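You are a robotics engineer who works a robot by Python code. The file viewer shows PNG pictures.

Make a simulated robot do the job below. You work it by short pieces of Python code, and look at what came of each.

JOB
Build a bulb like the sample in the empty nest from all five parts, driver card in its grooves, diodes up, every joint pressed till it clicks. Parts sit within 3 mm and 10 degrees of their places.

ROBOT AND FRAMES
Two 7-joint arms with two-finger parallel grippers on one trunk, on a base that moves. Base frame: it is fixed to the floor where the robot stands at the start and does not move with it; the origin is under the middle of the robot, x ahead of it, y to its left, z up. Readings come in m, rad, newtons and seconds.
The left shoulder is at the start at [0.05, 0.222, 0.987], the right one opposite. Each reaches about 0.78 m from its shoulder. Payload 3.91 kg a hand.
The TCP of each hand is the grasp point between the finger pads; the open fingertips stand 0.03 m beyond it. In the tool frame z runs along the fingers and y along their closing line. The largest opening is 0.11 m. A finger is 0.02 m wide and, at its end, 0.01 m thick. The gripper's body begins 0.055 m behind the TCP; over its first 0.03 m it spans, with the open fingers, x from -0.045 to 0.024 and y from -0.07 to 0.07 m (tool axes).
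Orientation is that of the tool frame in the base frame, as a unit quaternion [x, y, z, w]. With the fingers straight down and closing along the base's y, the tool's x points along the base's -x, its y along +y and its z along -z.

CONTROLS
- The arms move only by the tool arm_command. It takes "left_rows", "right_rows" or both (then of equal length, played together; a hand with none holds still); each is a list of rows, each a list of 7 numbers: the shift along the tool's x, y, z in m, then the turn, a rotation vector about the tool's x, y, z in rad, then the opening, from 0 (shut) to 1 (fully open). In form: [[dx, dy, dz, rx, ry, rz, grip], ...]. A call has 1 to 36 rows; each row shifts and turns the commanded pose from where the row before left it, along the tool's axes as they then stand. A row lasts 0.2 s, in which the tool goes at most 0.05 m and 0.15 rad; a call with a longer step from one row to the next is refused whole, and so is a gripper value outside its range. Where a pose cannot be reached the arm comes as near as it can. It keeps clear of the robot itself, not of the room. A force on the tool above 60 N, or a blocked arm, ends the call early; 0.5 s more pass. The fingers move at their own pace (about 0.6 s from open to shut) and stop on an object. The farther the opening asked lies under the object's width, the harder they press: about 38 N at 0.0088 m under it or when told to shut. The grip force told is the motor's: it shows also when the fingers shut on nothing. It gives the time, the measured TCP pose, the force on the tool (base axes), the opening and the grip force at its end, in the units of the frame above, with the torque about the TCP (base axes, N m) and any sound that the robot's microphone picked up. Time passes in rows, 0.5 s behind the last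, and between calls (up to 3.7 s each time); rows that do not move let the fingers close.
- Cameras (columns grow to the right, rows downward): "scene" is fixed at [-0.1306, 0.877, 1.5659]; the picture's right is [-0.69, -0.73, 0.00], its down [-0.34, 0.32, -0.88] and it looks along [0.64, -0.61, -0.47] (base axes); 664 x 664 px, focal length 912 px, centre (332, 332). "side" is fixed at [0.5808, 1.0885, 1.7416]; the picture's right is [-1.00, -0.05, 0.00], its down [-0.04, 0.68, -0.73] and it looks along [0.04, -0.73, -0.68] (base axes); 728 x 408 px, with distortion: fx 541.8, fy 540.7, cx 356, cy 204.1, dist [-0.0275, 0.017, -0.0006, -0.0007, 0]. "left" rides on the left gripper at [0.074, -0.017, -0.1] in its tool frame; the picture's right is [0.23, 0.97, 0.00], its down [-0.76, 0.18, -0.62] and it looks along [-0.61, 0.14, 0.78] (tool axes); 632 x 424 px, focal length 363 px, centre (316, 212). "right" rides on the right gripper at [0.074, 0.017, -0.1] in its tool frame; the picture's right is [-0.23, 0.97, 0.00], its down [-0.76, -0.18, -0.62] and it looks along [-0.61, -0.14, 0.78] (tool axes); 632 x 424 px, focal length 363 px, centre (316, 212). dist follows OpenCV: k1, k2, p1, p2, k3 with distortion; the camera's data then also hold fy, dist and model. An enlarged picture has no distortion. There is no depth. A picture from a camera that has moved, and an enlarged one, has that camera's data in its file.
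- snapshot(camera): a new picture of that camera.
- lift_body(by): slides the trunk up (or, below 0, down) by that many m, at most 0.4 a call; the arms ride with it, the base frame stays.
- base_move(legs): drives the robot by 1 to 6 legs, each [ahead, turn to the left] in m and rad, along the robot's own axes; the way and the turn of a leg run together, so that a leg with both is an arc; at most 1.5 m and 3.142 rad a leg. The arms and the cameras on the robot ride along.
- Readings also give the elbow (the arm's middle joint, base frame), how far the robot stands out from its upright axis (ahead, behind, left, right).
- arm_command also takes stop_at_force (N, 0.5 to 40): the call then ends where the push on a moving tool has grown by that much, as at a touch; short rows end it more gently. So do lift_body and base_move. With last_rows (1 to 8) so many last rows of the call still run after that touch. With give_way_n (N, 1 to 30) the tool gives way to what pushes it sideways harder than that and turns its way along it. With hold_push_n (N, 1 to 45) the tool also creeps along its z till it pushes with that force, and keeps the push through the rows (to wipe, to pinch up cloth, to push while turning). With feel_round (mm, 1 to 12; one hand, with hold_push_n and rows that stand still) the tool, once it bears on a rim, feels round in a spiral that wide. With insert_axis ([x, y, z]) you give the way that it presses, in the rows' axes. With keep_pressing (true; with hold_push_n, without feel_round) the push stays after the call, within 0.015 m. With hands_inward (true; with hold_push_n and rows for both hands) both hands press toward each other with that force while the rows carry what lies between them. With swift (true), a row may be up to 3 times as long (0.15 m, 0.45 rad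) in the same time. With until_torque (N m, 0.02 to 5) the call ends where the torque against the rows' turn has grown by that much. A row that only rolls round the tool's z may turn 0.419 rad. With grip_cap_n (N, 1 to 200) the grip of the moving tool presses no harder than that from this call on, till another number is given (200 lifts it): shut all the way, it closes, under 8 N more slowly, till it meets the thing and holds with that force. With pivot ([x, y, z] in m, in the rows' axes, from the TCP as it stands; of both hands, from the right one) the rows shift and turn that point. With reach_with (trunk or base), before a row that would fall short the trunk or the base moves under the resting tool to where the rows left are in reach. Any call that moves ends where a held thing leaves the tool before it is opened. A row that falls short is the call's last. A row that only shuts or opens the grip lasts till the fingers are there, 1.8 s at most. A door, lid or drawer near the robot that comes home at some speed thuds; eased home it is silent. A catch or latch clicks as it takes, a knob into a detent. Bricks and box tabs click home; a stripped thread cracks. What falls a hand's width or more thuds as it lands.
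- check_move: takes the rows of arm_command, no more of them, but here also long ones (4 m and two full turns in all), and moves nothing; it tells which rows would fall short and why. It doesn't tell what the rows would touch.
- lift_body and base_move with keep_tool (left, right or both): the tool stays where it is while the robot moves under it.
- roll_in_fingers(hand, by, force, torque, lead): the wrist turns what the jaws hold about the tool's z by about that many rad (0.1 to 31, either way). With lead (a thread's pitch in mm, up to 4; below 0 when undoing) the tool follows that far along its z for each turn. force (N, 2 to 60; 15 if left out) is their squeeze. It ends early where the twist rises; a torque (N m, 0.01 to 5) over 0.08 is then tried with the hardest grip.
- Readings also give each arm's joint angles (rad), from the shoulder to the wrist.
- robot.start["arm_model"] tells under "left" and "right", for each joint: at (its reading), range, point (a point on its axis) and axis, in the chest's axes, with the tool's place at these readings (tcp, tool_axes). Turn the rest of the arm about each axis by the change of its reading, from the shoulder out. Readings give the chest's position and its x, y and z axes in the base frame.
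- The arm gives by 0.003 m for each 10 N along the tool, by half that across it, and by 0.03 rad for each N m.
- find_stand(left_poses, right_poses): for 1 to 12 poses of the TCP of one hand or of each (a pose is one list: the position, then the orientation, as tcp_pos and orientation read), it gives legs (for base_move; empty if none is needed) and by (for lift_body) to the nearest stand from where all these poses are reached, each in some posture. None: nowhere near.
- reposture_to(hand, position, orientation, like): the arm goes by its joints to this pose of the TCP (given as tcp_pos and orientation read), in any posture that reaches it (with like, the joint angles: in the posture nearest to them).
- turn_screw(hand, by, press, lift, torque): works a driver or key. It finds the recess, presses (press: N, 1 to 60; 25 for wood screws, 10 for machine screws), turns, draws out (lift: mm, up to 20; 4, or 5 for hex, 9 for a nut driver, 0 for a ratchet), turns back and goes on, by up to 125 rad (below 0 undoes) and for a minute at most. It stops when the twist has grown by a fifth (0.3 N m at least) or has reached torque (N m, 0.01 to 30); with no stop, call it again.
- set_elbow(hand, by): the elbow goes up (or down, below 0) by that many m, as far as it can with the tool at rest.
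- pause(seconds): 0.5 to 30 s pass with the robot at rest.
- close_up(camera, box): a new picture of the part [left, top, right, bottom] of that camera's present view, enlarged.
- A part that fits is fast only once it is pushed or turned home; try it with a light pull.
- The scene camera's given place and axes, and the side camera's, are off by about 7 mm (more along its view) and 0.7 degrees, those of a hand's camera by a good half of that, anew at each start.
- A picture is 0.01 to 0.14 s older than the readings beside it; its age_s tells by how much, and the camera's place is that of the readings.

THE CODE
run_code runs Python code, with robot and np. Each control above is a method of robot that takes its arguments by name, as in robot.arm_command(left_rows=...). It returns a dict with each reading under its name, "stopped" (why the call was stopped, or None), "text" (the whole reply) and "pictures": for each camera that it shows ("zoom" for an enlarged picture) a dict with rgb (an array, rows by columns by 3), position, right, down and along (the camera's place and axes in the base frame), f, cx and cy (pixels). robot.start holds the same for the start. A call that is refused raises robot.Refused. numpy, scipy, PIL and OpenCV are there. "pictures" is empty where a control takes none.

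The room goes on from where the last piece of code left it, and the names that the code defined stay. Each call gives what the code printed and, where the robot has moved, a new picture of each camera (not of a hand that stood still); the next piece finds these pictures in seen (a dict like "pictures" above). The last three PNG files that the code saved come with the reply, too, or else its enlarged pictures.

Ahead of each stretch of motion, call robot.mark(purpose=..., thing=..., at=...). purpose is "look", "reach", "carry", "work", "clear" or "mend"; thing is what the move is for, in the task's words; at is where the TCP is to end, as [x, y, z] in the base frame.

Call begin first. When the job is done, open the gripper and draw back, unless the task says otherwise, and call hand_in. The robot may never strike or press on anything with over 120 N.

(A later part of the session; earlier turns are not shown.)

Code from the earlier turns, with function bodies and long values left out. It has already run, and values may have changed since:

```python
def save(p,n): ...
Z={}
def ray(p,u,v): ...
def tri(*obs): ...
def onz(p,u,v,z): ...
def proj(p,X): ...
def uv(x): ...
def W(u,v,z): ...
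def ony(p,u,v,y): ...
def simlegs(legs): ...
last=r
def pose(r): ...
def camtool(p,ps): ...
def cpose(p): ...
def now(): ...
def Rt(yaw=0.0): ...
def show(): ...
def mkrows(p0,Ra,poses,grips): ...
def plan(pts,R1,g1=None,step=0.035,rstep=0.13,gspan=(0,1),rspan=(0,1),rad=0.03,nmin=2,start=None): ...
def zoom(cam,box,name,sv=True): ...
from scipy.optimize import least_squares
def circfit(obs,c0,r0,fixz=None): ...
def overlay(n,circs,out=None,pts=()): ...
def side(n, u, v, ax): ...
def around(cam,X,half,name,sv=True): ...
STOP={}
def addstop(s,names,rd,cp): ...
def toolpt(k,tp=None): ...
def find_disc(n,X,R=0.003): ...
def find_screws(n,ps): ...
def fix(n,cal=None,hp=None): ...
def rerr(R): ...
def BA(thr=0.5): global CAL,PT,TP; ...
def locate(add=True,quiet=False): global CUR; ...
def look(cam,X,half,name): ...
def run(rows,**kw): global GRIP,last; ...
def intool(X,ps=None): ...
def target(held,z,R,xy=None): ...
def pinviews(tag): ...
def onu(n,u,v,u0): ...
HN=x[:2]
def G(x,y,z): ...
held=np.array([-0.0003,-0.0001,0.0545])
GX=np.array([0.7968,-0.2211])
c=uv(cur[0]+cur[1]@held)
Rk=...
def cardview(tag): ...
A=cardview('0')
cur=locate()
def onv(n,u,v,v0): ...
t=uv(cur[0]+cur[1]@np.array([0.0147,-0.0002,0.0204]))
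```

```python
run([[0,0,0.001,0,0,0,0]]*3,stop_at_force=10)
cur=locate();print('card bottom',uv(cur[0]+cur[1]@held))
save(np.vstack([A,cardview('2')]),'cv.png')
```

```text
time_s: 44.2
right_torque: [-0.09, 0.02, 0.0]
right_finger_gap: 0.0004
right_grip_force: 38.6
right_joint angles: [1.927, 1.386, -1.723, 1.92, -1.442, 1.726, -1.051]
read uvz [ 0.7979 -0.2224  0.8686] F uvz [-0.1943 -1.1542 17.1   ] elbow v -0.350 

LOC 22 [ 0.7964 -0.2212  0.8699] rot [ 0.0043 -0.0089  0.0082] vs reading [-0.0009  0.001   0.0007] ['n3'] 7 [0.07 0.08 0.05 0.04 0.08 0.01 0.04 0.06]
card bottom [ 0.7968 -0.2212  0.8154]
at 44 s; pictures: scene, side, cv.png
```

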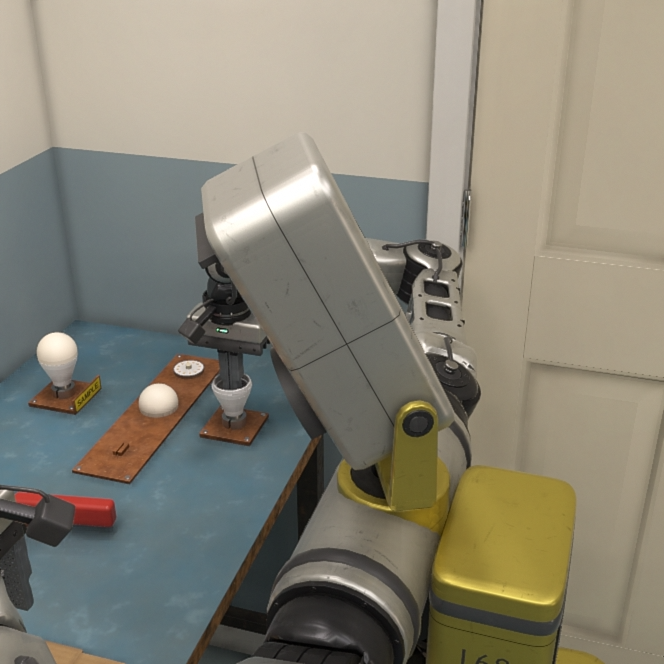

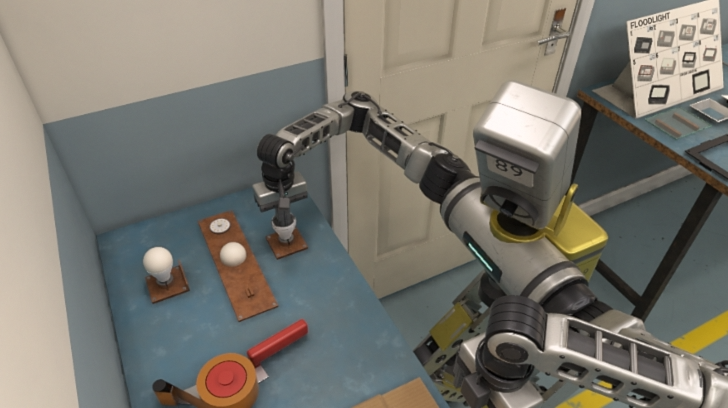

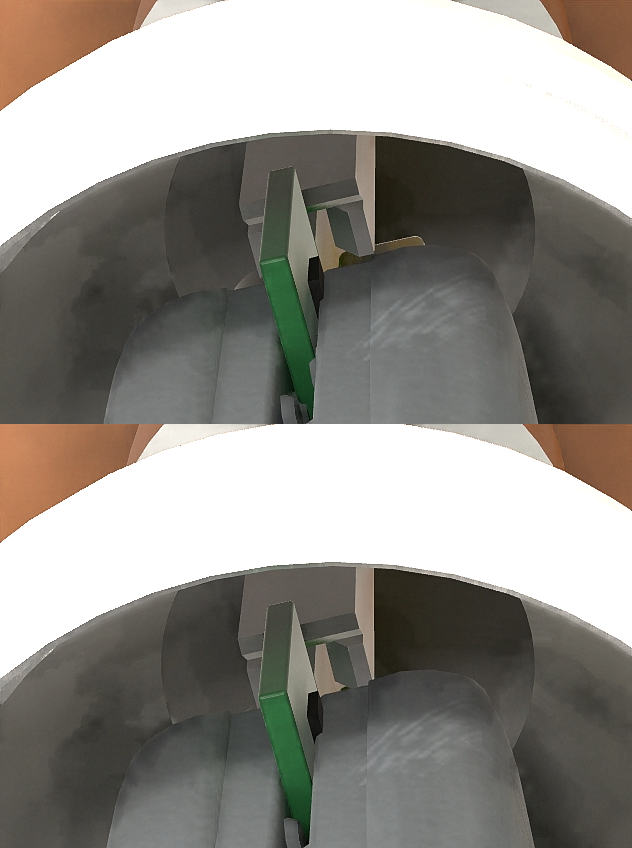

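```python
robot.mark(purpose='clear',thing='driver card',at=(cur[0]+[0,0,.045]).tolist())
run([[0,0,-0.0035,0,0,0,0]]*2)
if last['right_ft_force'][2]<5:
    run([[0,0,0,0,0,0,0.075]])
cur=locate()
save(cardview('3'),'cv.png')
```

```text
time_s: 44.8
right_torque: [0.01, -0.02, -0.01]
right_finger_gap: 0.0004
right_grip_force: 37.5
right_joint angles: [1.929, 1.386, -1.719, 1.916, -1.435, 1.735, -1.051]
read uvz [ 0.7978 -0.222   0.8699] F uvz [-0.1479 -0.261   2.7   ] elbow v -0.350 

time_s: 45.5
right_mean force: [0.25, 0.27, 0.95]
right_torque: [-0.03, 0.0, 0.02]
right_finger_gap: 0.0086
right_grip_force: 0.1
right_joint angles: [1.925, 1.388, -1.719, 1.918, -1.436, 1.731, -1.051]
read uvz [ 0.7963 -0.2213  0.8681] F uvz [-0.2987  0.2842 -0.4   ] elbow v -0.350 

LOC 23 [ 0.7959 -0.222   0.8694] rot [ 0.0079 -0.0009  0.0072] vs reading [-0.0005  0.0001  0.0005] ['n3'] 7 [0.05 0.09 0.1  0.07 0.05 0.03 0.04 0.08]
at 46 s; pictures: scene, right, side, cv.png
```

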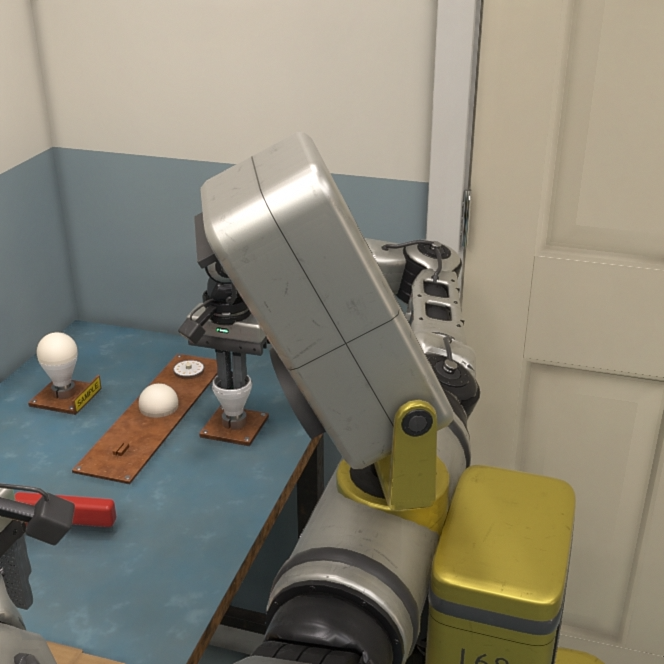

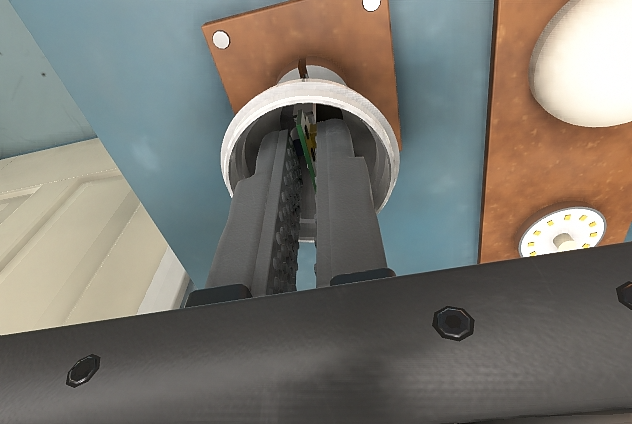

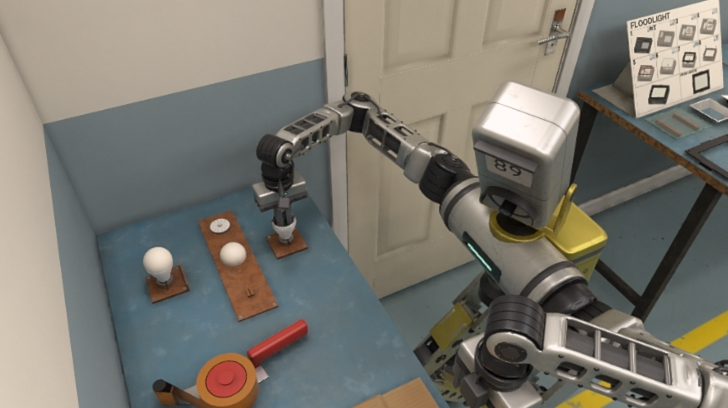

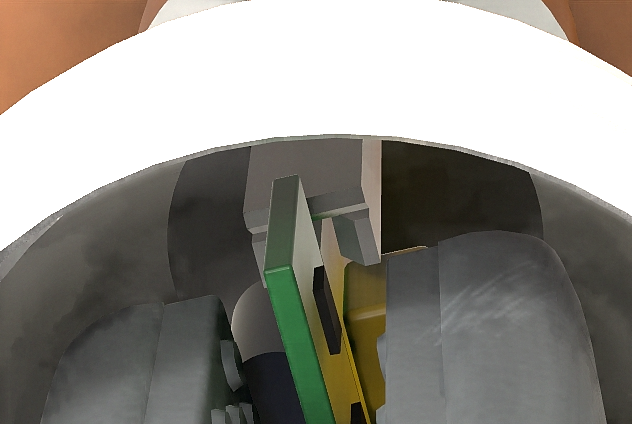

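```python
u0=uv(cur[0])
run(plan([W(u0[0],u0[1],0.912)],Rt(0),g1=0.17,gspan=(.6,1),start=cur,nmin=3))
cur=locate();look('right',W(*HN,.848),.03,'cardin');look('side',W(*HN,.85),.04,'cardin2')
robot.mark(purpose='reach',thing='LED plate',at=W(0.9264,-0.3395,0.8245).tolist())
run(plan([W(0.85,-0.27,0.915),W(0.9275,-0.3395,0.885),W(0.9275,-0.3395,0.838)],Rt(0),start=cur,step=0.028))
cur=locate()
look('right',W(.9264,-.3395,.80),.03,'a')
```

```text
time_s: 46.5
right_torque: [-0.02, 0.01, 0.04]
right_finger_gap: 0.0185
right_grip_force: 0.0
right_joint angles: [1.983, 1.347, -1.653, 1.869, -1.386, 1.854, -1.037]
read uvz [ 0.7971 -0.2224  0.9118] F uvz [ 0.0377 -0.1363 -0.8   ] elbow v -0.347 

LOC 24 [ 0.7963 -0.2223  0.912 ] rot [-0.0023  0.0033 -0.0012] vs reading [-0.0001  0.0008 -0.0001] ['n3'] 7 [0.02 0.1  0.11 0.09 0.06 0.07 0.06 0.15]
time_s: 49.0
right_torque: [0.04, 0.01, -0.01]
right_finger_gap: 0.0185
right_grip_force: 0.0
right_joint angles: [1.742, 1.028, -1.728, 1.005, -1.496, 1.607, -1.607]
read uvz [ 0.9274 -0.3374  0.8356] F uvz [ 0.6844 -0.6177  0.8   ] elbow v -0.306 

LOC 25 [ 0.9258 -0.3369  0.8366] rot [-0.0051 -0.0033 -0.0003] vs reading [-0.0013  0.001   0.0007] [] 6 [0.17 0.18 0.13 0.16 0.18 0.16]
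at 49 s; pictures: scene, right, side, cardin.png, cardin2.png, a.png
```

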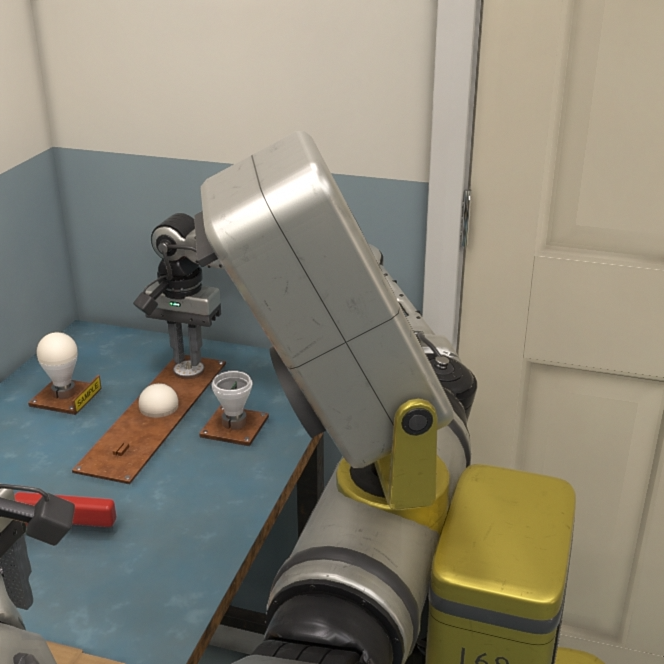

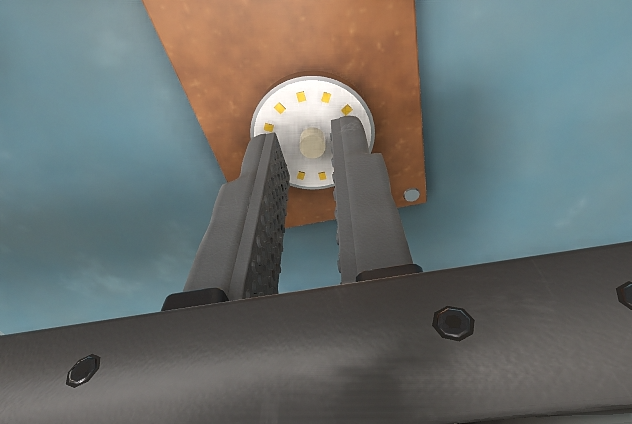

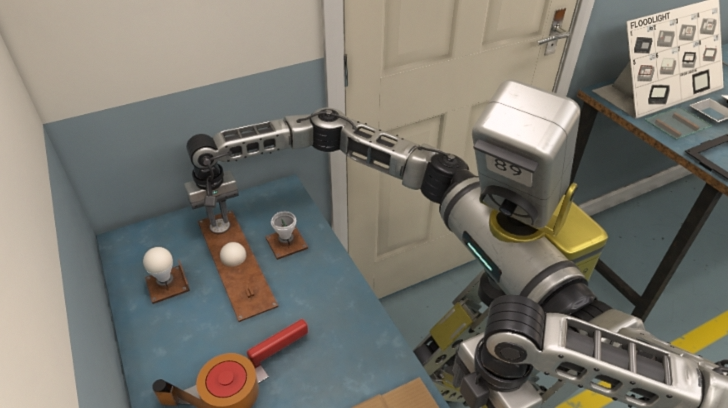

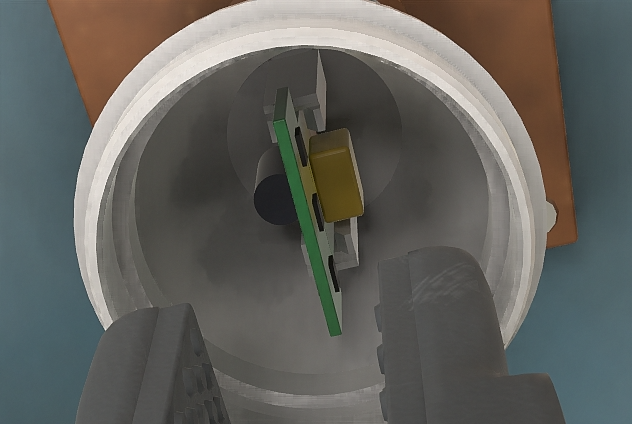

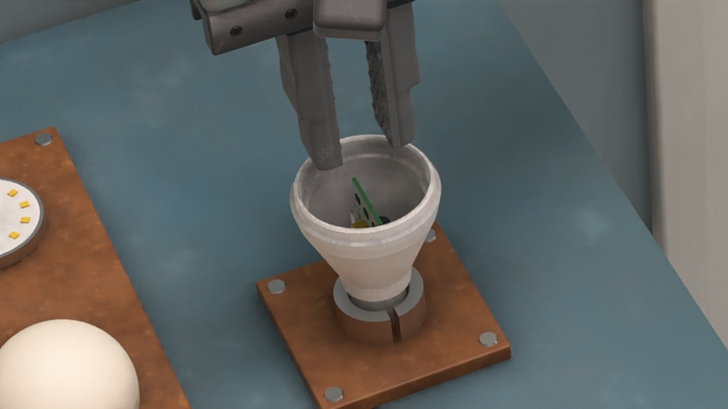

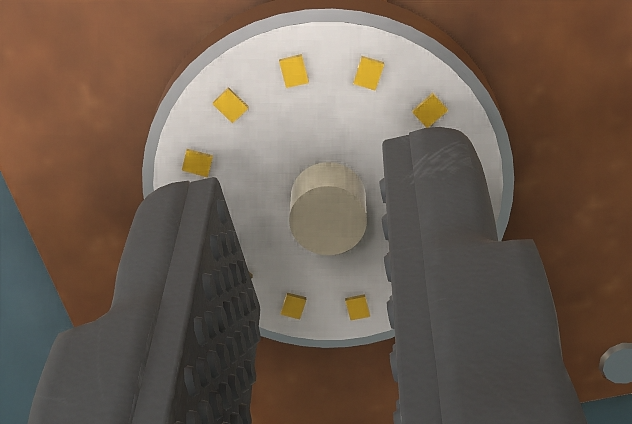

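```python
x,e=tri((fix('cardin'),335.5,335),(fix('cardin2'),353,178));print('card far top',uv(x),e)
kn=onz(fix('a'),328,220.5,0.8002);print('knob',uv(kn),intool(kn));kk=uv(kn)
run(plan([W(kk[0],kk[1],0.8315),W(kk[0],kk[1],0.8248)],Rt(0),start=cur,nmin=3),stop_at_force=3)
cur=locate();d=intool(kn);print('knob in tool',d)
dz=np.clip(cur[0][2]-0.8246,-0.0015,0.0015)
rows=[[0,0,0,0,0,0,0.0]]
if abs(d[1])>0.0008 or abs(dz)>0.0006:rows=[[0,float(d[1]),float(dz),0,0,0,0.13]]+rows
run(rows,grip_cap_n=30)
cur=locate()
look('right',W(.9264,-.3395,.797),.03,'a');look('scene',W(.9264,-.3395,.80),.03,'b');look('scene',W(*HN,.84),.04,'hb');around('side',W(*HN,.84),.04,'hc',False);
```

```text
card far top [ 0.7966 -0.2363  0.8506] [np.float64(0.00022220084993241113), np.float64(0.0002222008499322707)]
knob [ 0.9264 -0.3396  0.8002] [-0.0025  0.0005  0.0364]
time_s: 50.0
right_torque: [-0.04, -0.02, 0.0]
right_finger_gap: 0.0185
right_grip_force: 0.1
right_joint angles: [1.714, 1.016, -1.726, 0.97, -1.485, 1.587, -1.642]
read uvz [ 0.929  -0.3411  0.8242] F uvz [0.2581 0.6583 0.    ] elbow v -0.306 

LOC 26 [ 0.9286 -0.34    0.8257] rot [ 0.0045 -0.0006  0.0097] vs reading [-0.0002  0.0014  0.0008] [] 6 [0.05 0.1  0.12 0.06 0.09 0.12]
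knob in tool [ 0.0003 -0.0022  0.0255]
time_s: 51.1
right_torque: [0.0, -0.03, -0.01]
right_finger_gap: 0.0085
right_grip_force: 28.3
right_joint angles: [1.714, 1.028, -1.726, 0.984, -1.487, 1.585, -1.637]
read uvz [ 0.9262 -0.3419  0.824 ] F uvz [-0.5336  0.0725  0.5   ] elbow v -0.307 

LOC 27 [ 0.926  -0.3411  0.8247] rot [ 0.004  -0.0022  0.0097] vs reading [-0.0003  0.001   0.0004] [] 6 [0.08 0.09 0.07 0.1  0.08 0.06]
at 51 s; pictures: scene, right, side, a.png, b.png, hb.png
```

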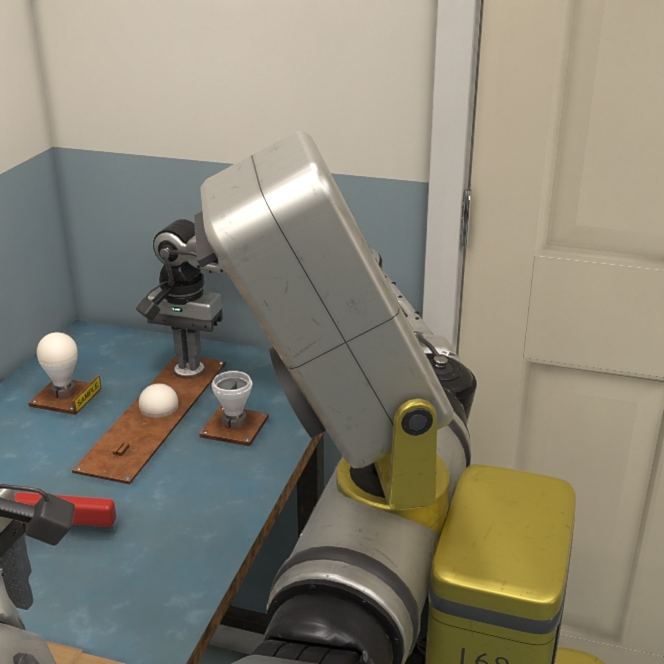

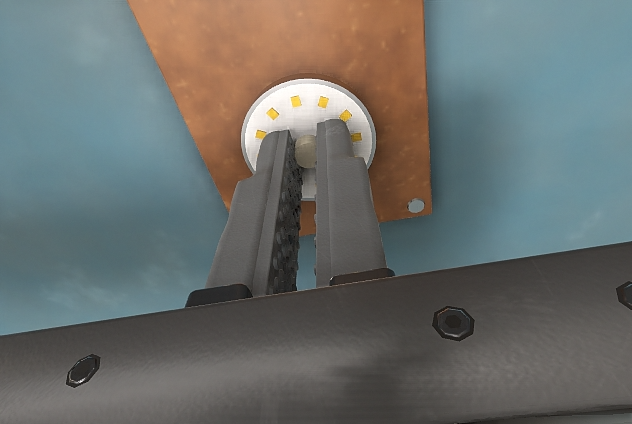

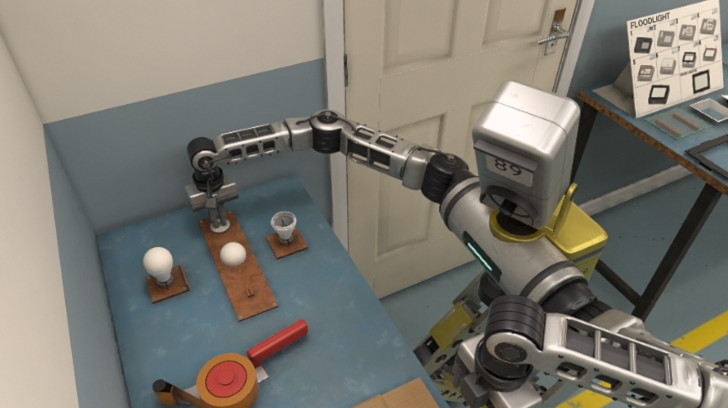

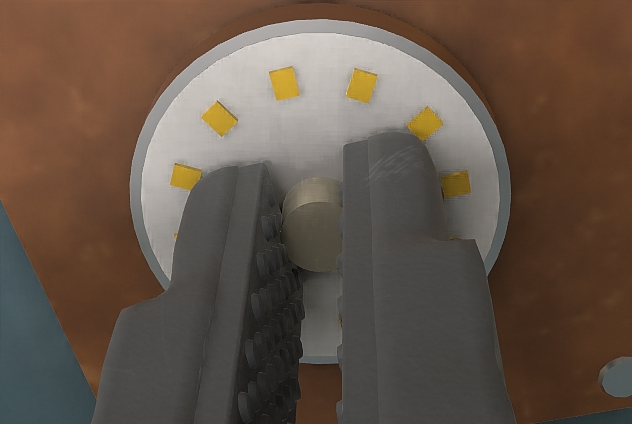

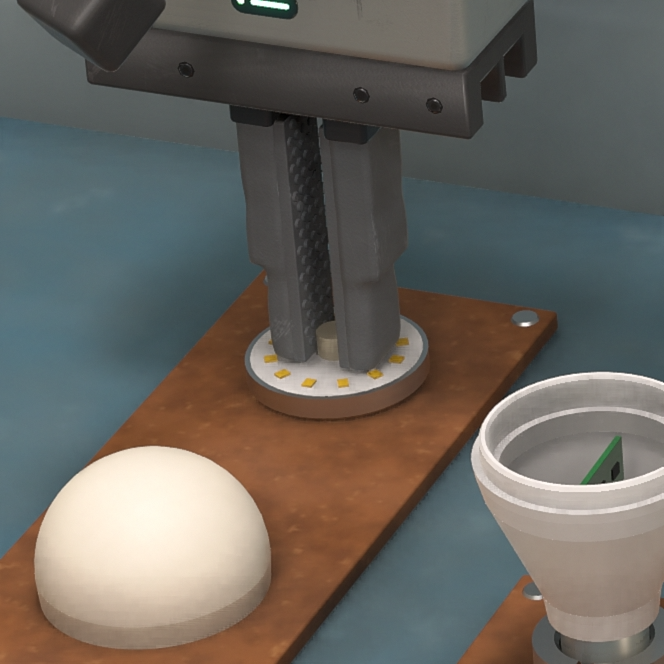

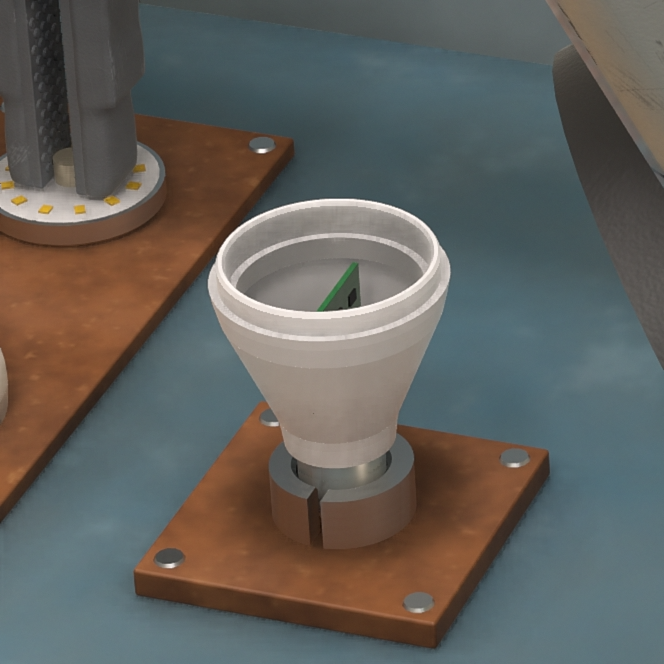

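```python
x,e=circfit({'a':[(130,190),(511,190),(320,19),(320,363),(170,291),(488,268)]},[.926,-.3396,.7934],.0248,.7934);print(x,e)
held=intool(W(x[0],x[1],0.7934));print(held)
Rg=cur[1];u0=uv(cur[0])
robot.mark(purpose='carry',thing='LED plate',at=target(held,0.860,Rg,HN).tolist())
T=uv(target(held,0.8755,Rg,HN))
run(plan([W(u0[0],u0[1],0.88),W(0.875,-0.294,0.923),W(T[0],T[1],0.923),W(*T)],Rg,start=cur,step=0.028,rad=0.025))
cur=locate();print('plate top',uv(cur[0]+cur[1]@held))
look('right',W(*HN,.87),.036,'a');look('scene',W(*HN,.86),.04,'b');look('side',W(*HN,.86),.04,'c')
```

```text
[ 0.926  -0.3402  0.7934  0.0247] [ 0.5  1.2 -0.1  1.7 -1.2 -1.9]
[ 0.0008 -0.0001  0.0313]
time_s: 53.9
right_torque: [-0.01, 0.01, 0.04]
right_finger_gap: 0.0085
right_grip_force: 28.3
right_joint angles: [2.011, 1.344, -1.688, 1.857, -1.381, 1.838, -1.054]
read uvz [ 0.8004 -0.2239  0.9093] F uvz [-0.0377  0.1363  0.7   ] elbow v -0.347 

LOC 28 [ 0.7991 -0.2228  0.9099] rot [ 0.0037 -0.0026  0.0085] vs reading [-0.0012  0.0012  0.0004] ['n3'] 7 [0.   0.1  0.11 0.09 0.05 0.11 0.06 0.11]
plate top [ 0.7991 -0.2219  0.8787]
at 54 s; pictures: scene, right, side, a.png, b.png, c.png
```

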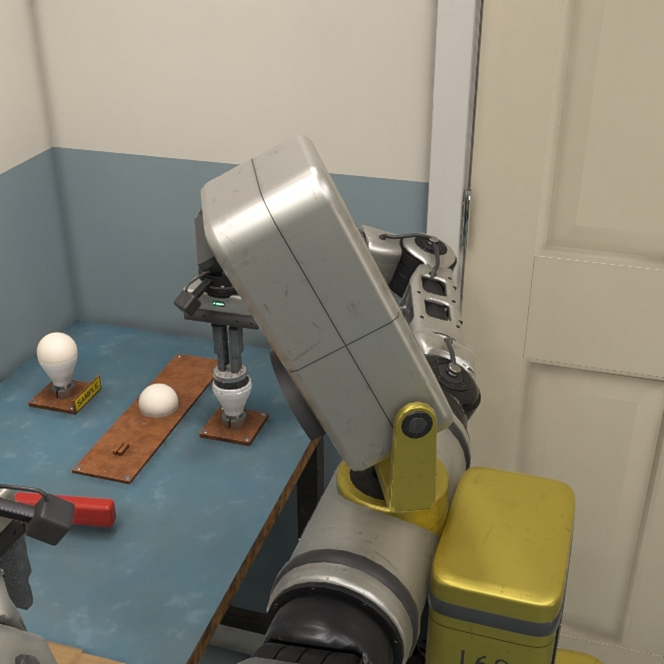

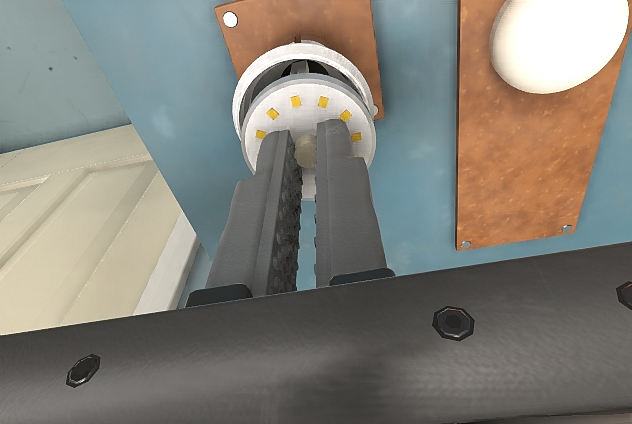

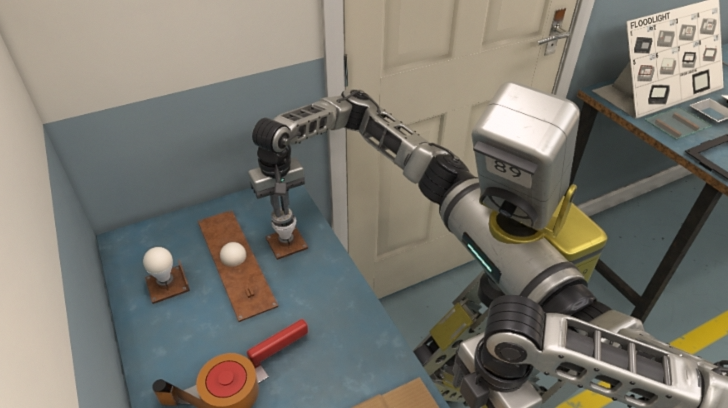

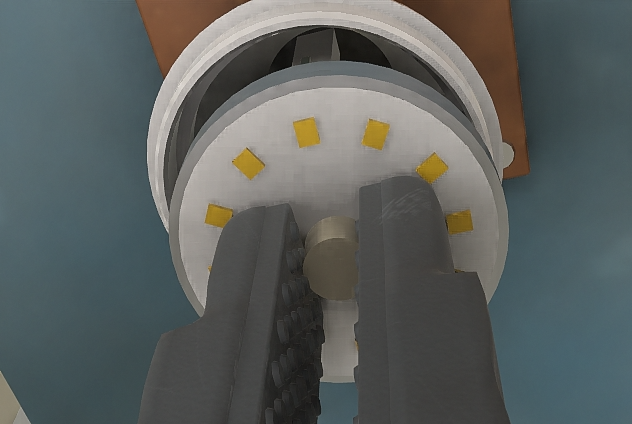

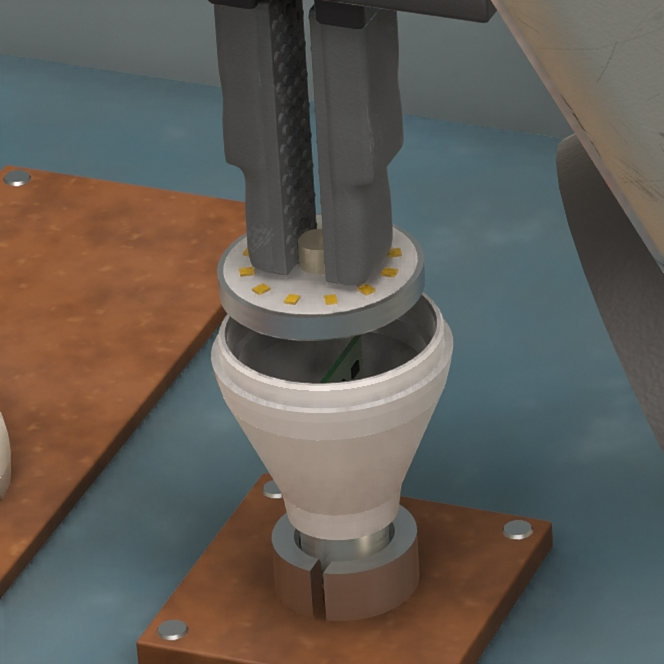

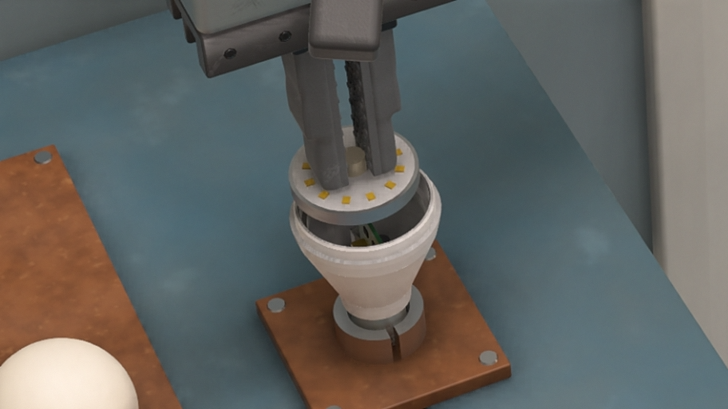

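```python
print(circfit({'a':[(163,165),(320,25),(200,76),(440,68)]},[*HN,.8608],.0255,.8608))
Rk=cur[1];HX2=np.array([0.7969,-0.2213])
run(plan([target(held,0.8703,Rk,HX2)],Rk,start=cur,nmin=2))
cur=locate();c=uv(cur[0]+cur[1]@held);print('plate top',c)
if np.abs(c[:2]-HX2).max()<0.0011:
    Rk=cur[1]
    robot.mark(purpose='work',thing='LED plate',at=target(held,0.860,Rk,HX2).tolist())
    ps=[(target(held,z,Rk,HX2),Rk) for z in [0.8685,0.8665,0.8645,0.8625,0.861,0.8595,0.858,0.8565,0.855]]
    run(mkrows(*cur,ps,[0]*len(ps)),stop_at_force=10)
    cur=locate();print('plate top',uv(cur[0]+cur[1]@held))
look('right',W(*HN,.86),.036,'a');look('scene',W(*HN,.85),.04,'b');look('side',W(*HN,.85),.04,'c')
```

```text
(array([ 0.7968, -0.222 ,  0.8608,  0.0266]), array([-0.5, -0.9,  1. ,  0.4]))
time_s: 54.7
right_torque: [0.01, -0.02, 0.01]
right_finger_gap: 0.0085
right_grip_force: 27.4
right_joint angles: [1.99, 1.36, -1.695, 1.885, -1.393, 1.812, -1.047]
read uvz [ 0.7956 -0.2217  0.8987] F uvz [ 0.0261 -0.3596  0.4   ] elbow v -0.346 

LOC 29 [ 0.7966 -0.2218  0.8989] rot [ 0.0072 -0.0015  0.0084] vs reading [0.0004 0.0005 0.0004] ['n3'] 7 [0.06 0.09 0.07 0.1  0.11 0.09 0.08 0.07]
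plate top [ 0.7965 -0.2208  0.8677]
time_s: 57.3
right_torque: [-0.03, 0.02, 0.0]
right_finger_gap: 0.0085
right_grip_force: 27.6
right_joint angles: [1.969, 1.365, -1.695, 1.892, -1.405, 1.794, -1.049]
heard: snap
stopped in row 9 (right hand): the force on the tool changed by as much as was asked; the commanded pose now lies on the row's line, as far along as the tool got
read uvz [ 0.797  -0.2223  0.89  ] F uvz [-0.348   0.1972  2.9   ] elbow v -0.347 

LOC 30 [ 0.7969 -0.2218  0.891 ] rot [ 0.0049 -0.002   0.0082] vs reading [-0.0005  0.0005  0.0007] ['n3'] 7 [0.05 0.11 0.07 0.07 0.1  0.04 0.03 0.12]
plate top [ 0.7968 -0.2209  0.8598]
at 57 s; pictures: scene, right, side, a.png, b.png, c.png
```

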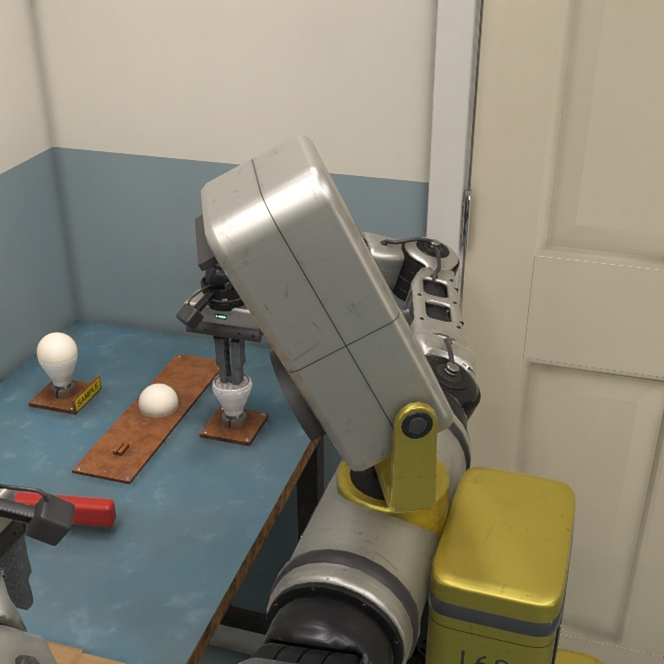

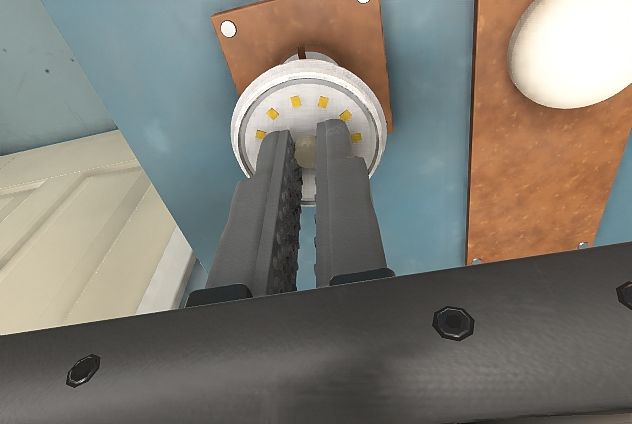

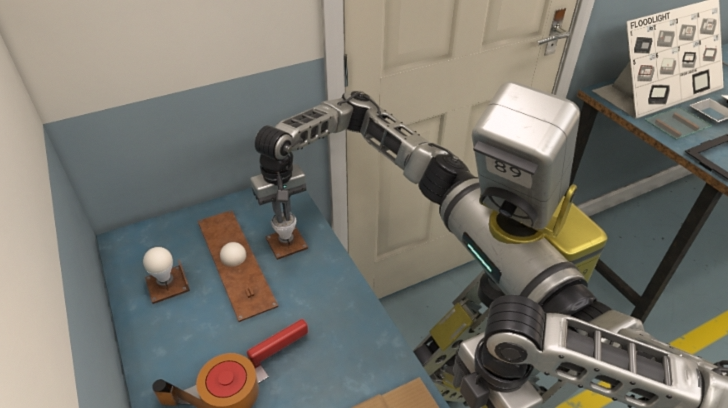

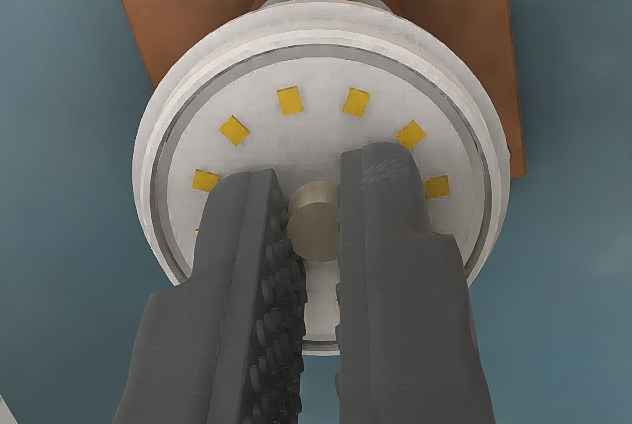

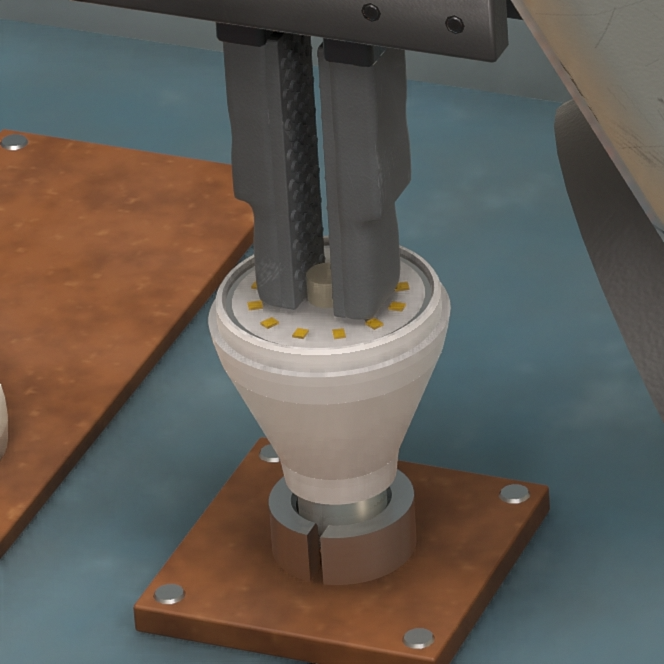

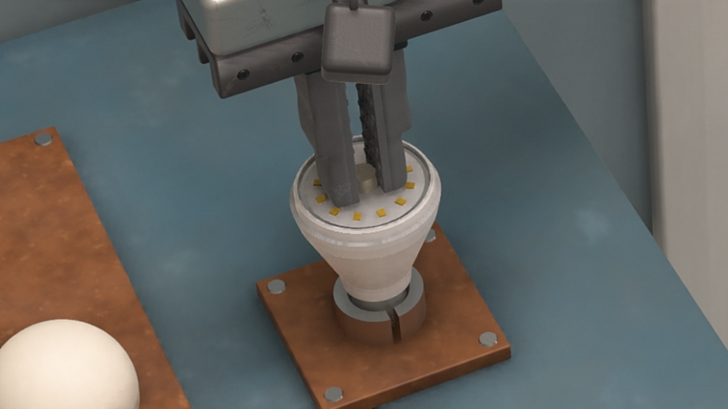

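```python
A=Z['b']['rgb'].copy()
robot.mark(purpose='work',thing='LED plate',at=(cur[0]+[0,0,.003]).tolist())
run([[0,0,-0.002,0,0,0,0]]*2,stop_at_force=6)
cur=locate();print('plate top',uv(cur[0]+cur[1]@held))
B=around('scene',W(*HN,.85),.04,'b2',False)['rgb']
save(np.hstack([A[:,130:560],B[:,130:560]]),'pull.png')
look('scene',W(.926,-.229,.80),.04,'domes');look('side',W(.926,-.229,.80),.04,'domed')
```

```text
time_s: 58.0
right_torque: [0.01, 0.03, 0.01]
right_finger_gap: 0.0085
right_grip_force: 28.2
right_joint angles: [1.974, 1.365, -1.688, 1.89, -1.4, 1.805, -1.049]
read uvz [ 0.7965 -0.2225  0.8953] F uvz [-0.0145  0.5829 -1.3   ] elbow v -0.347 

LOC 31 [ 0.7963 -0.2219  0.8944] rot [ 0.0052 -0.0014  0.0086] vs reading [-0.      0.0012 -0.0005] ['n3'] 7 [0.02 0.23 0.17 0.13 0.08 0.18 0.09 0.22]
plate top [ 0.7962 -0.221   0.8631]
at 58 s; pictures: scene, right, side, pull.png, domes.png, domed.png
```

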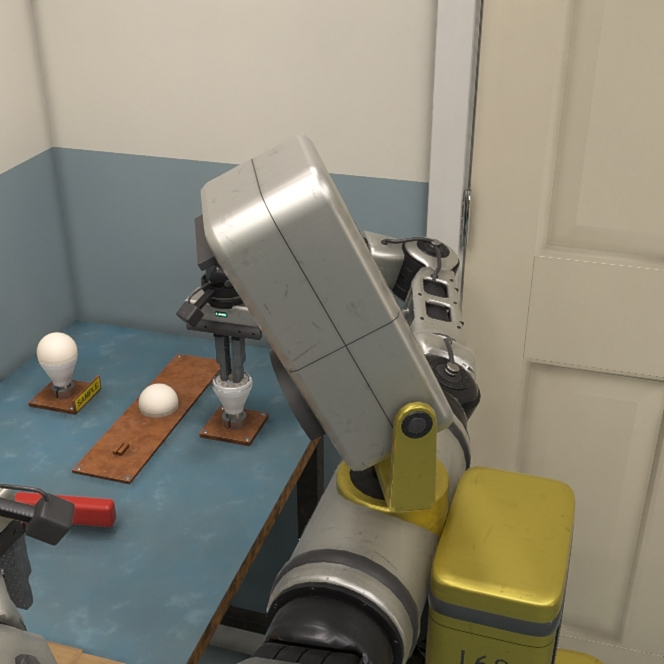

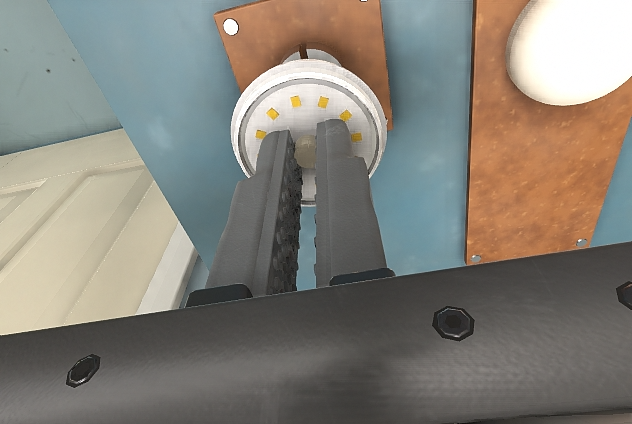

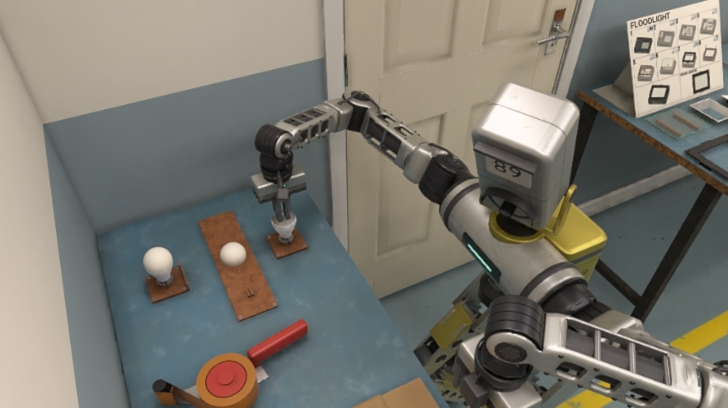

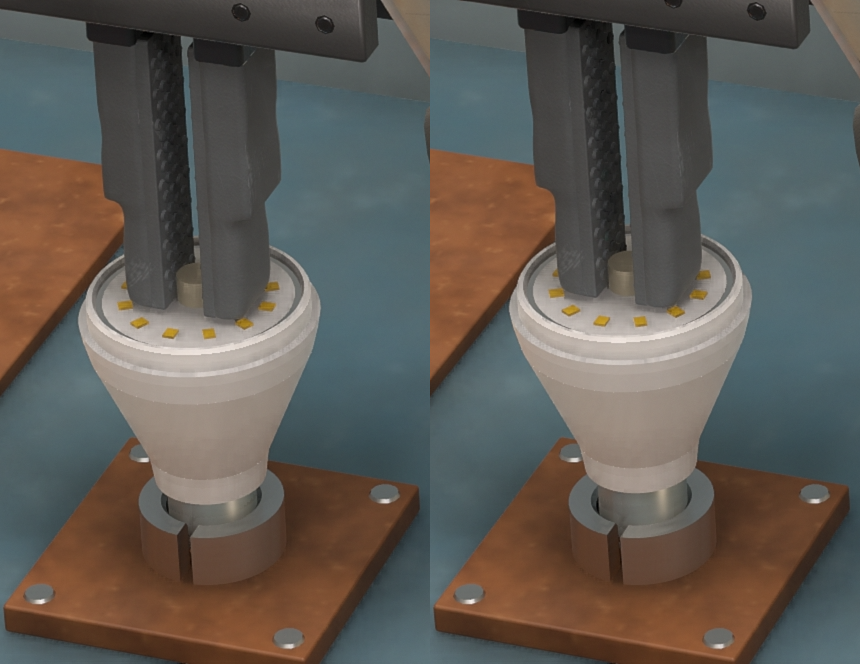

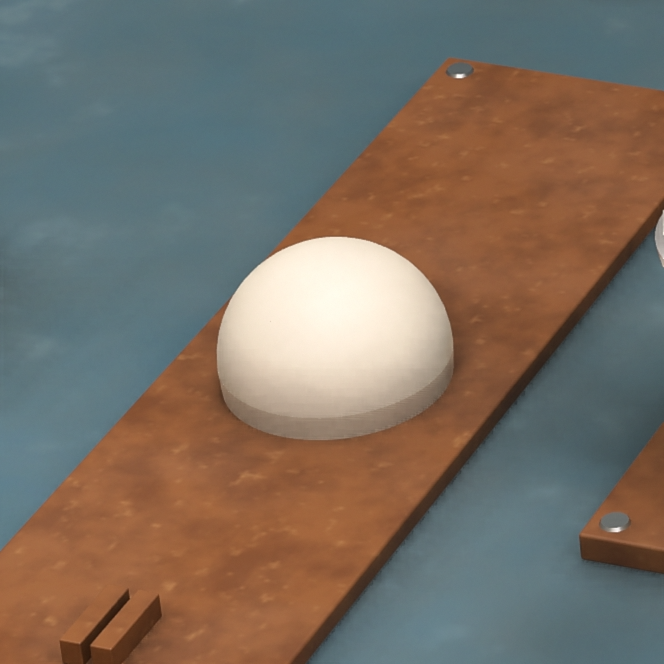

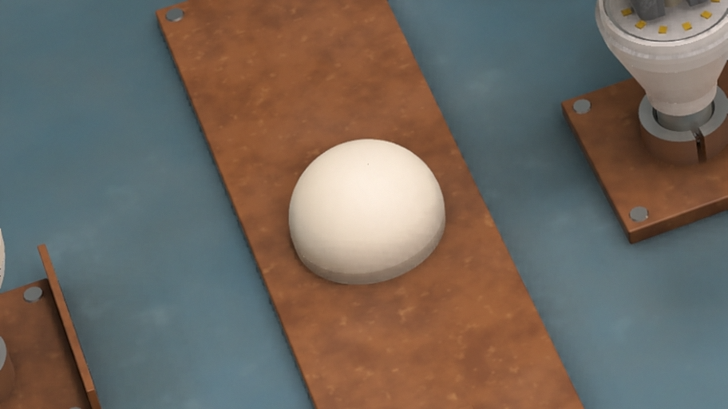

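```python
def sphfit(obs,c0,r0):
    R=[ray(fix(n),*q) for n,pts in obs.items() for q in pts]
    f=lambda x:[np.linalg.norm(np.cross(W(*x[:3])-o,d))-x[3] for o,d in R]
    s=least_squares(f,np.r_[c0,r0],x_scale=.001);return s.x,np.round(s.fun*1000,2)
DM,e=sphfit({'domes':[(217,352),(453,345),(336,237)],'domed':[(289,217),(445,213),(367,139)],'h3cap':[(245,63),(130,20),(350,22)]},[.926,-.229,.792],.033);print(DM,e)
print('skirt top',circfit({'domes':[(320,418),(250,407),(400,403),(440,376)],'domed':[(360,273),(410,259),(315,261)]},[.926,-.229,.792],.033))
print('bottom',circfit({'domes':[(325,439),(225,404),(452,378),(400,426)],'domed':[(360,284),(410,270)]},[.926,-.229,.786],.031,0.7862))
run([[0,0.0002,0.0015,0,0,0,0],[0,0.0002,0.0015,0,0,0,0],[0,0,0.001,0,0,0,0]],stop_at_force=5)
cur=locate();print('plate top',uv(cur[0]+cur[1]@held))
robot.mark(purpose='clear',thing='LED plate',at=cur[0].tolist())
run([[0,0,0,0,0,0,0.15]])
robot.mark(purpose='reach',thing='dome',at=W(DM[0],DM[1],0.8178).tolist())
u0=uv(cur[0])
run(plan([W(u0[0],u0[1],0.922),W(0.86,-0.225,0.922),W(DM[0]+.001,DM[1],0.905),W(DM[0]+.001,DM[1],0.83)],Rt(0),g1=0.78,gspan=(.15,.7),start=cur,step=0.028))
cur=locate()
look('right',W(*DM[:3]),.045,'a');look('scene',W(*HN,.84),.04,'hb');look('side',W(*HN,.84),.04,'hc')
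```

```text
[ 0.9262 -0.2303  0.7933  0.0298] [ 0.03 -0.02 -0.05 -0.03 -0.    0.05  0.02 -0.01  0.01]
skirt top (array([ 0.925 , -0.229 ,  0.7938,  0.0296]), array([-1. ,  1.4,  0.5,  0.1, -0.1, -0.7, -0.6]))
bottom (array([ 0.9263, -0.2305,  0.786 ,  0.0296]), array([-1.1,  0.5, -0.5,  1.9, -0.6, -0.4]))
time_s: 58.9
right_torque: [-0.03, 0.03, 0.0]
right_finger_gap: 0.0085
right_grip_force: 27.6
right_joint angles: [1.965, 1.367, -1.691, 1.895, -1.405, 1.794, -1.045]
read uvz [ 0.7963 -0.2216  0.892 ] F uvz [-1.4384 -0.1044  1.8   ] elbow v -0.351 

LOC 32 [ 0.7964 -0.2212  0.8912] rot [ 0.0047 -0.0021  0.0084] vs reading [-0.0002  0.0006  0.0001] ['n3'] 7 [0.04 0.06 0.06 0.05 0.04 0.07 0.04 0.06]
plate top [ 0.7963 -0.2203  0.86  ]
time_s: 59.5
right_mean force: [-0.29, -0.34, 1.61]
right_torque: [-0.04, 0.0, -0.01]
right_finger_gap: 0.0167
right_grip_force: 0.3
right_joint angles: [1.965, 1.367, -1.691, 1.897, -1.407, 1.794, -1.045]
read uvz [ 0.7961 -0.2216  0.8916] F uvz [ 0.783  -0.4437  1.5   ] elbow v -0.351 

time_s: 62.0
right_torque: [-0.03, -0.01, -0.02]
right_finger_gap: 0.0858
right_grip_force: 0.1
right_joint angles: [1.737, 0.993, -1.723, 1.318, -1.484, 1.585, -1.264]
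read uvz [ 0.9285 -0.2319  0.8265] F uvz [ 0.3103 -0.0609  0.3   ] elbow v -0.297 

LOC 33 [ 0.9275 -0.232   0.8276] rot [-0.005   0.0014  0.0019] vs reading [-0.0007  0.0002  0.0008] [] 7 [0.05 0.19 0.08 0.11 0.08 0.02 0.08]
at 62 s; pictures: scene, right, side, a.png, hb.png, hc.png
```

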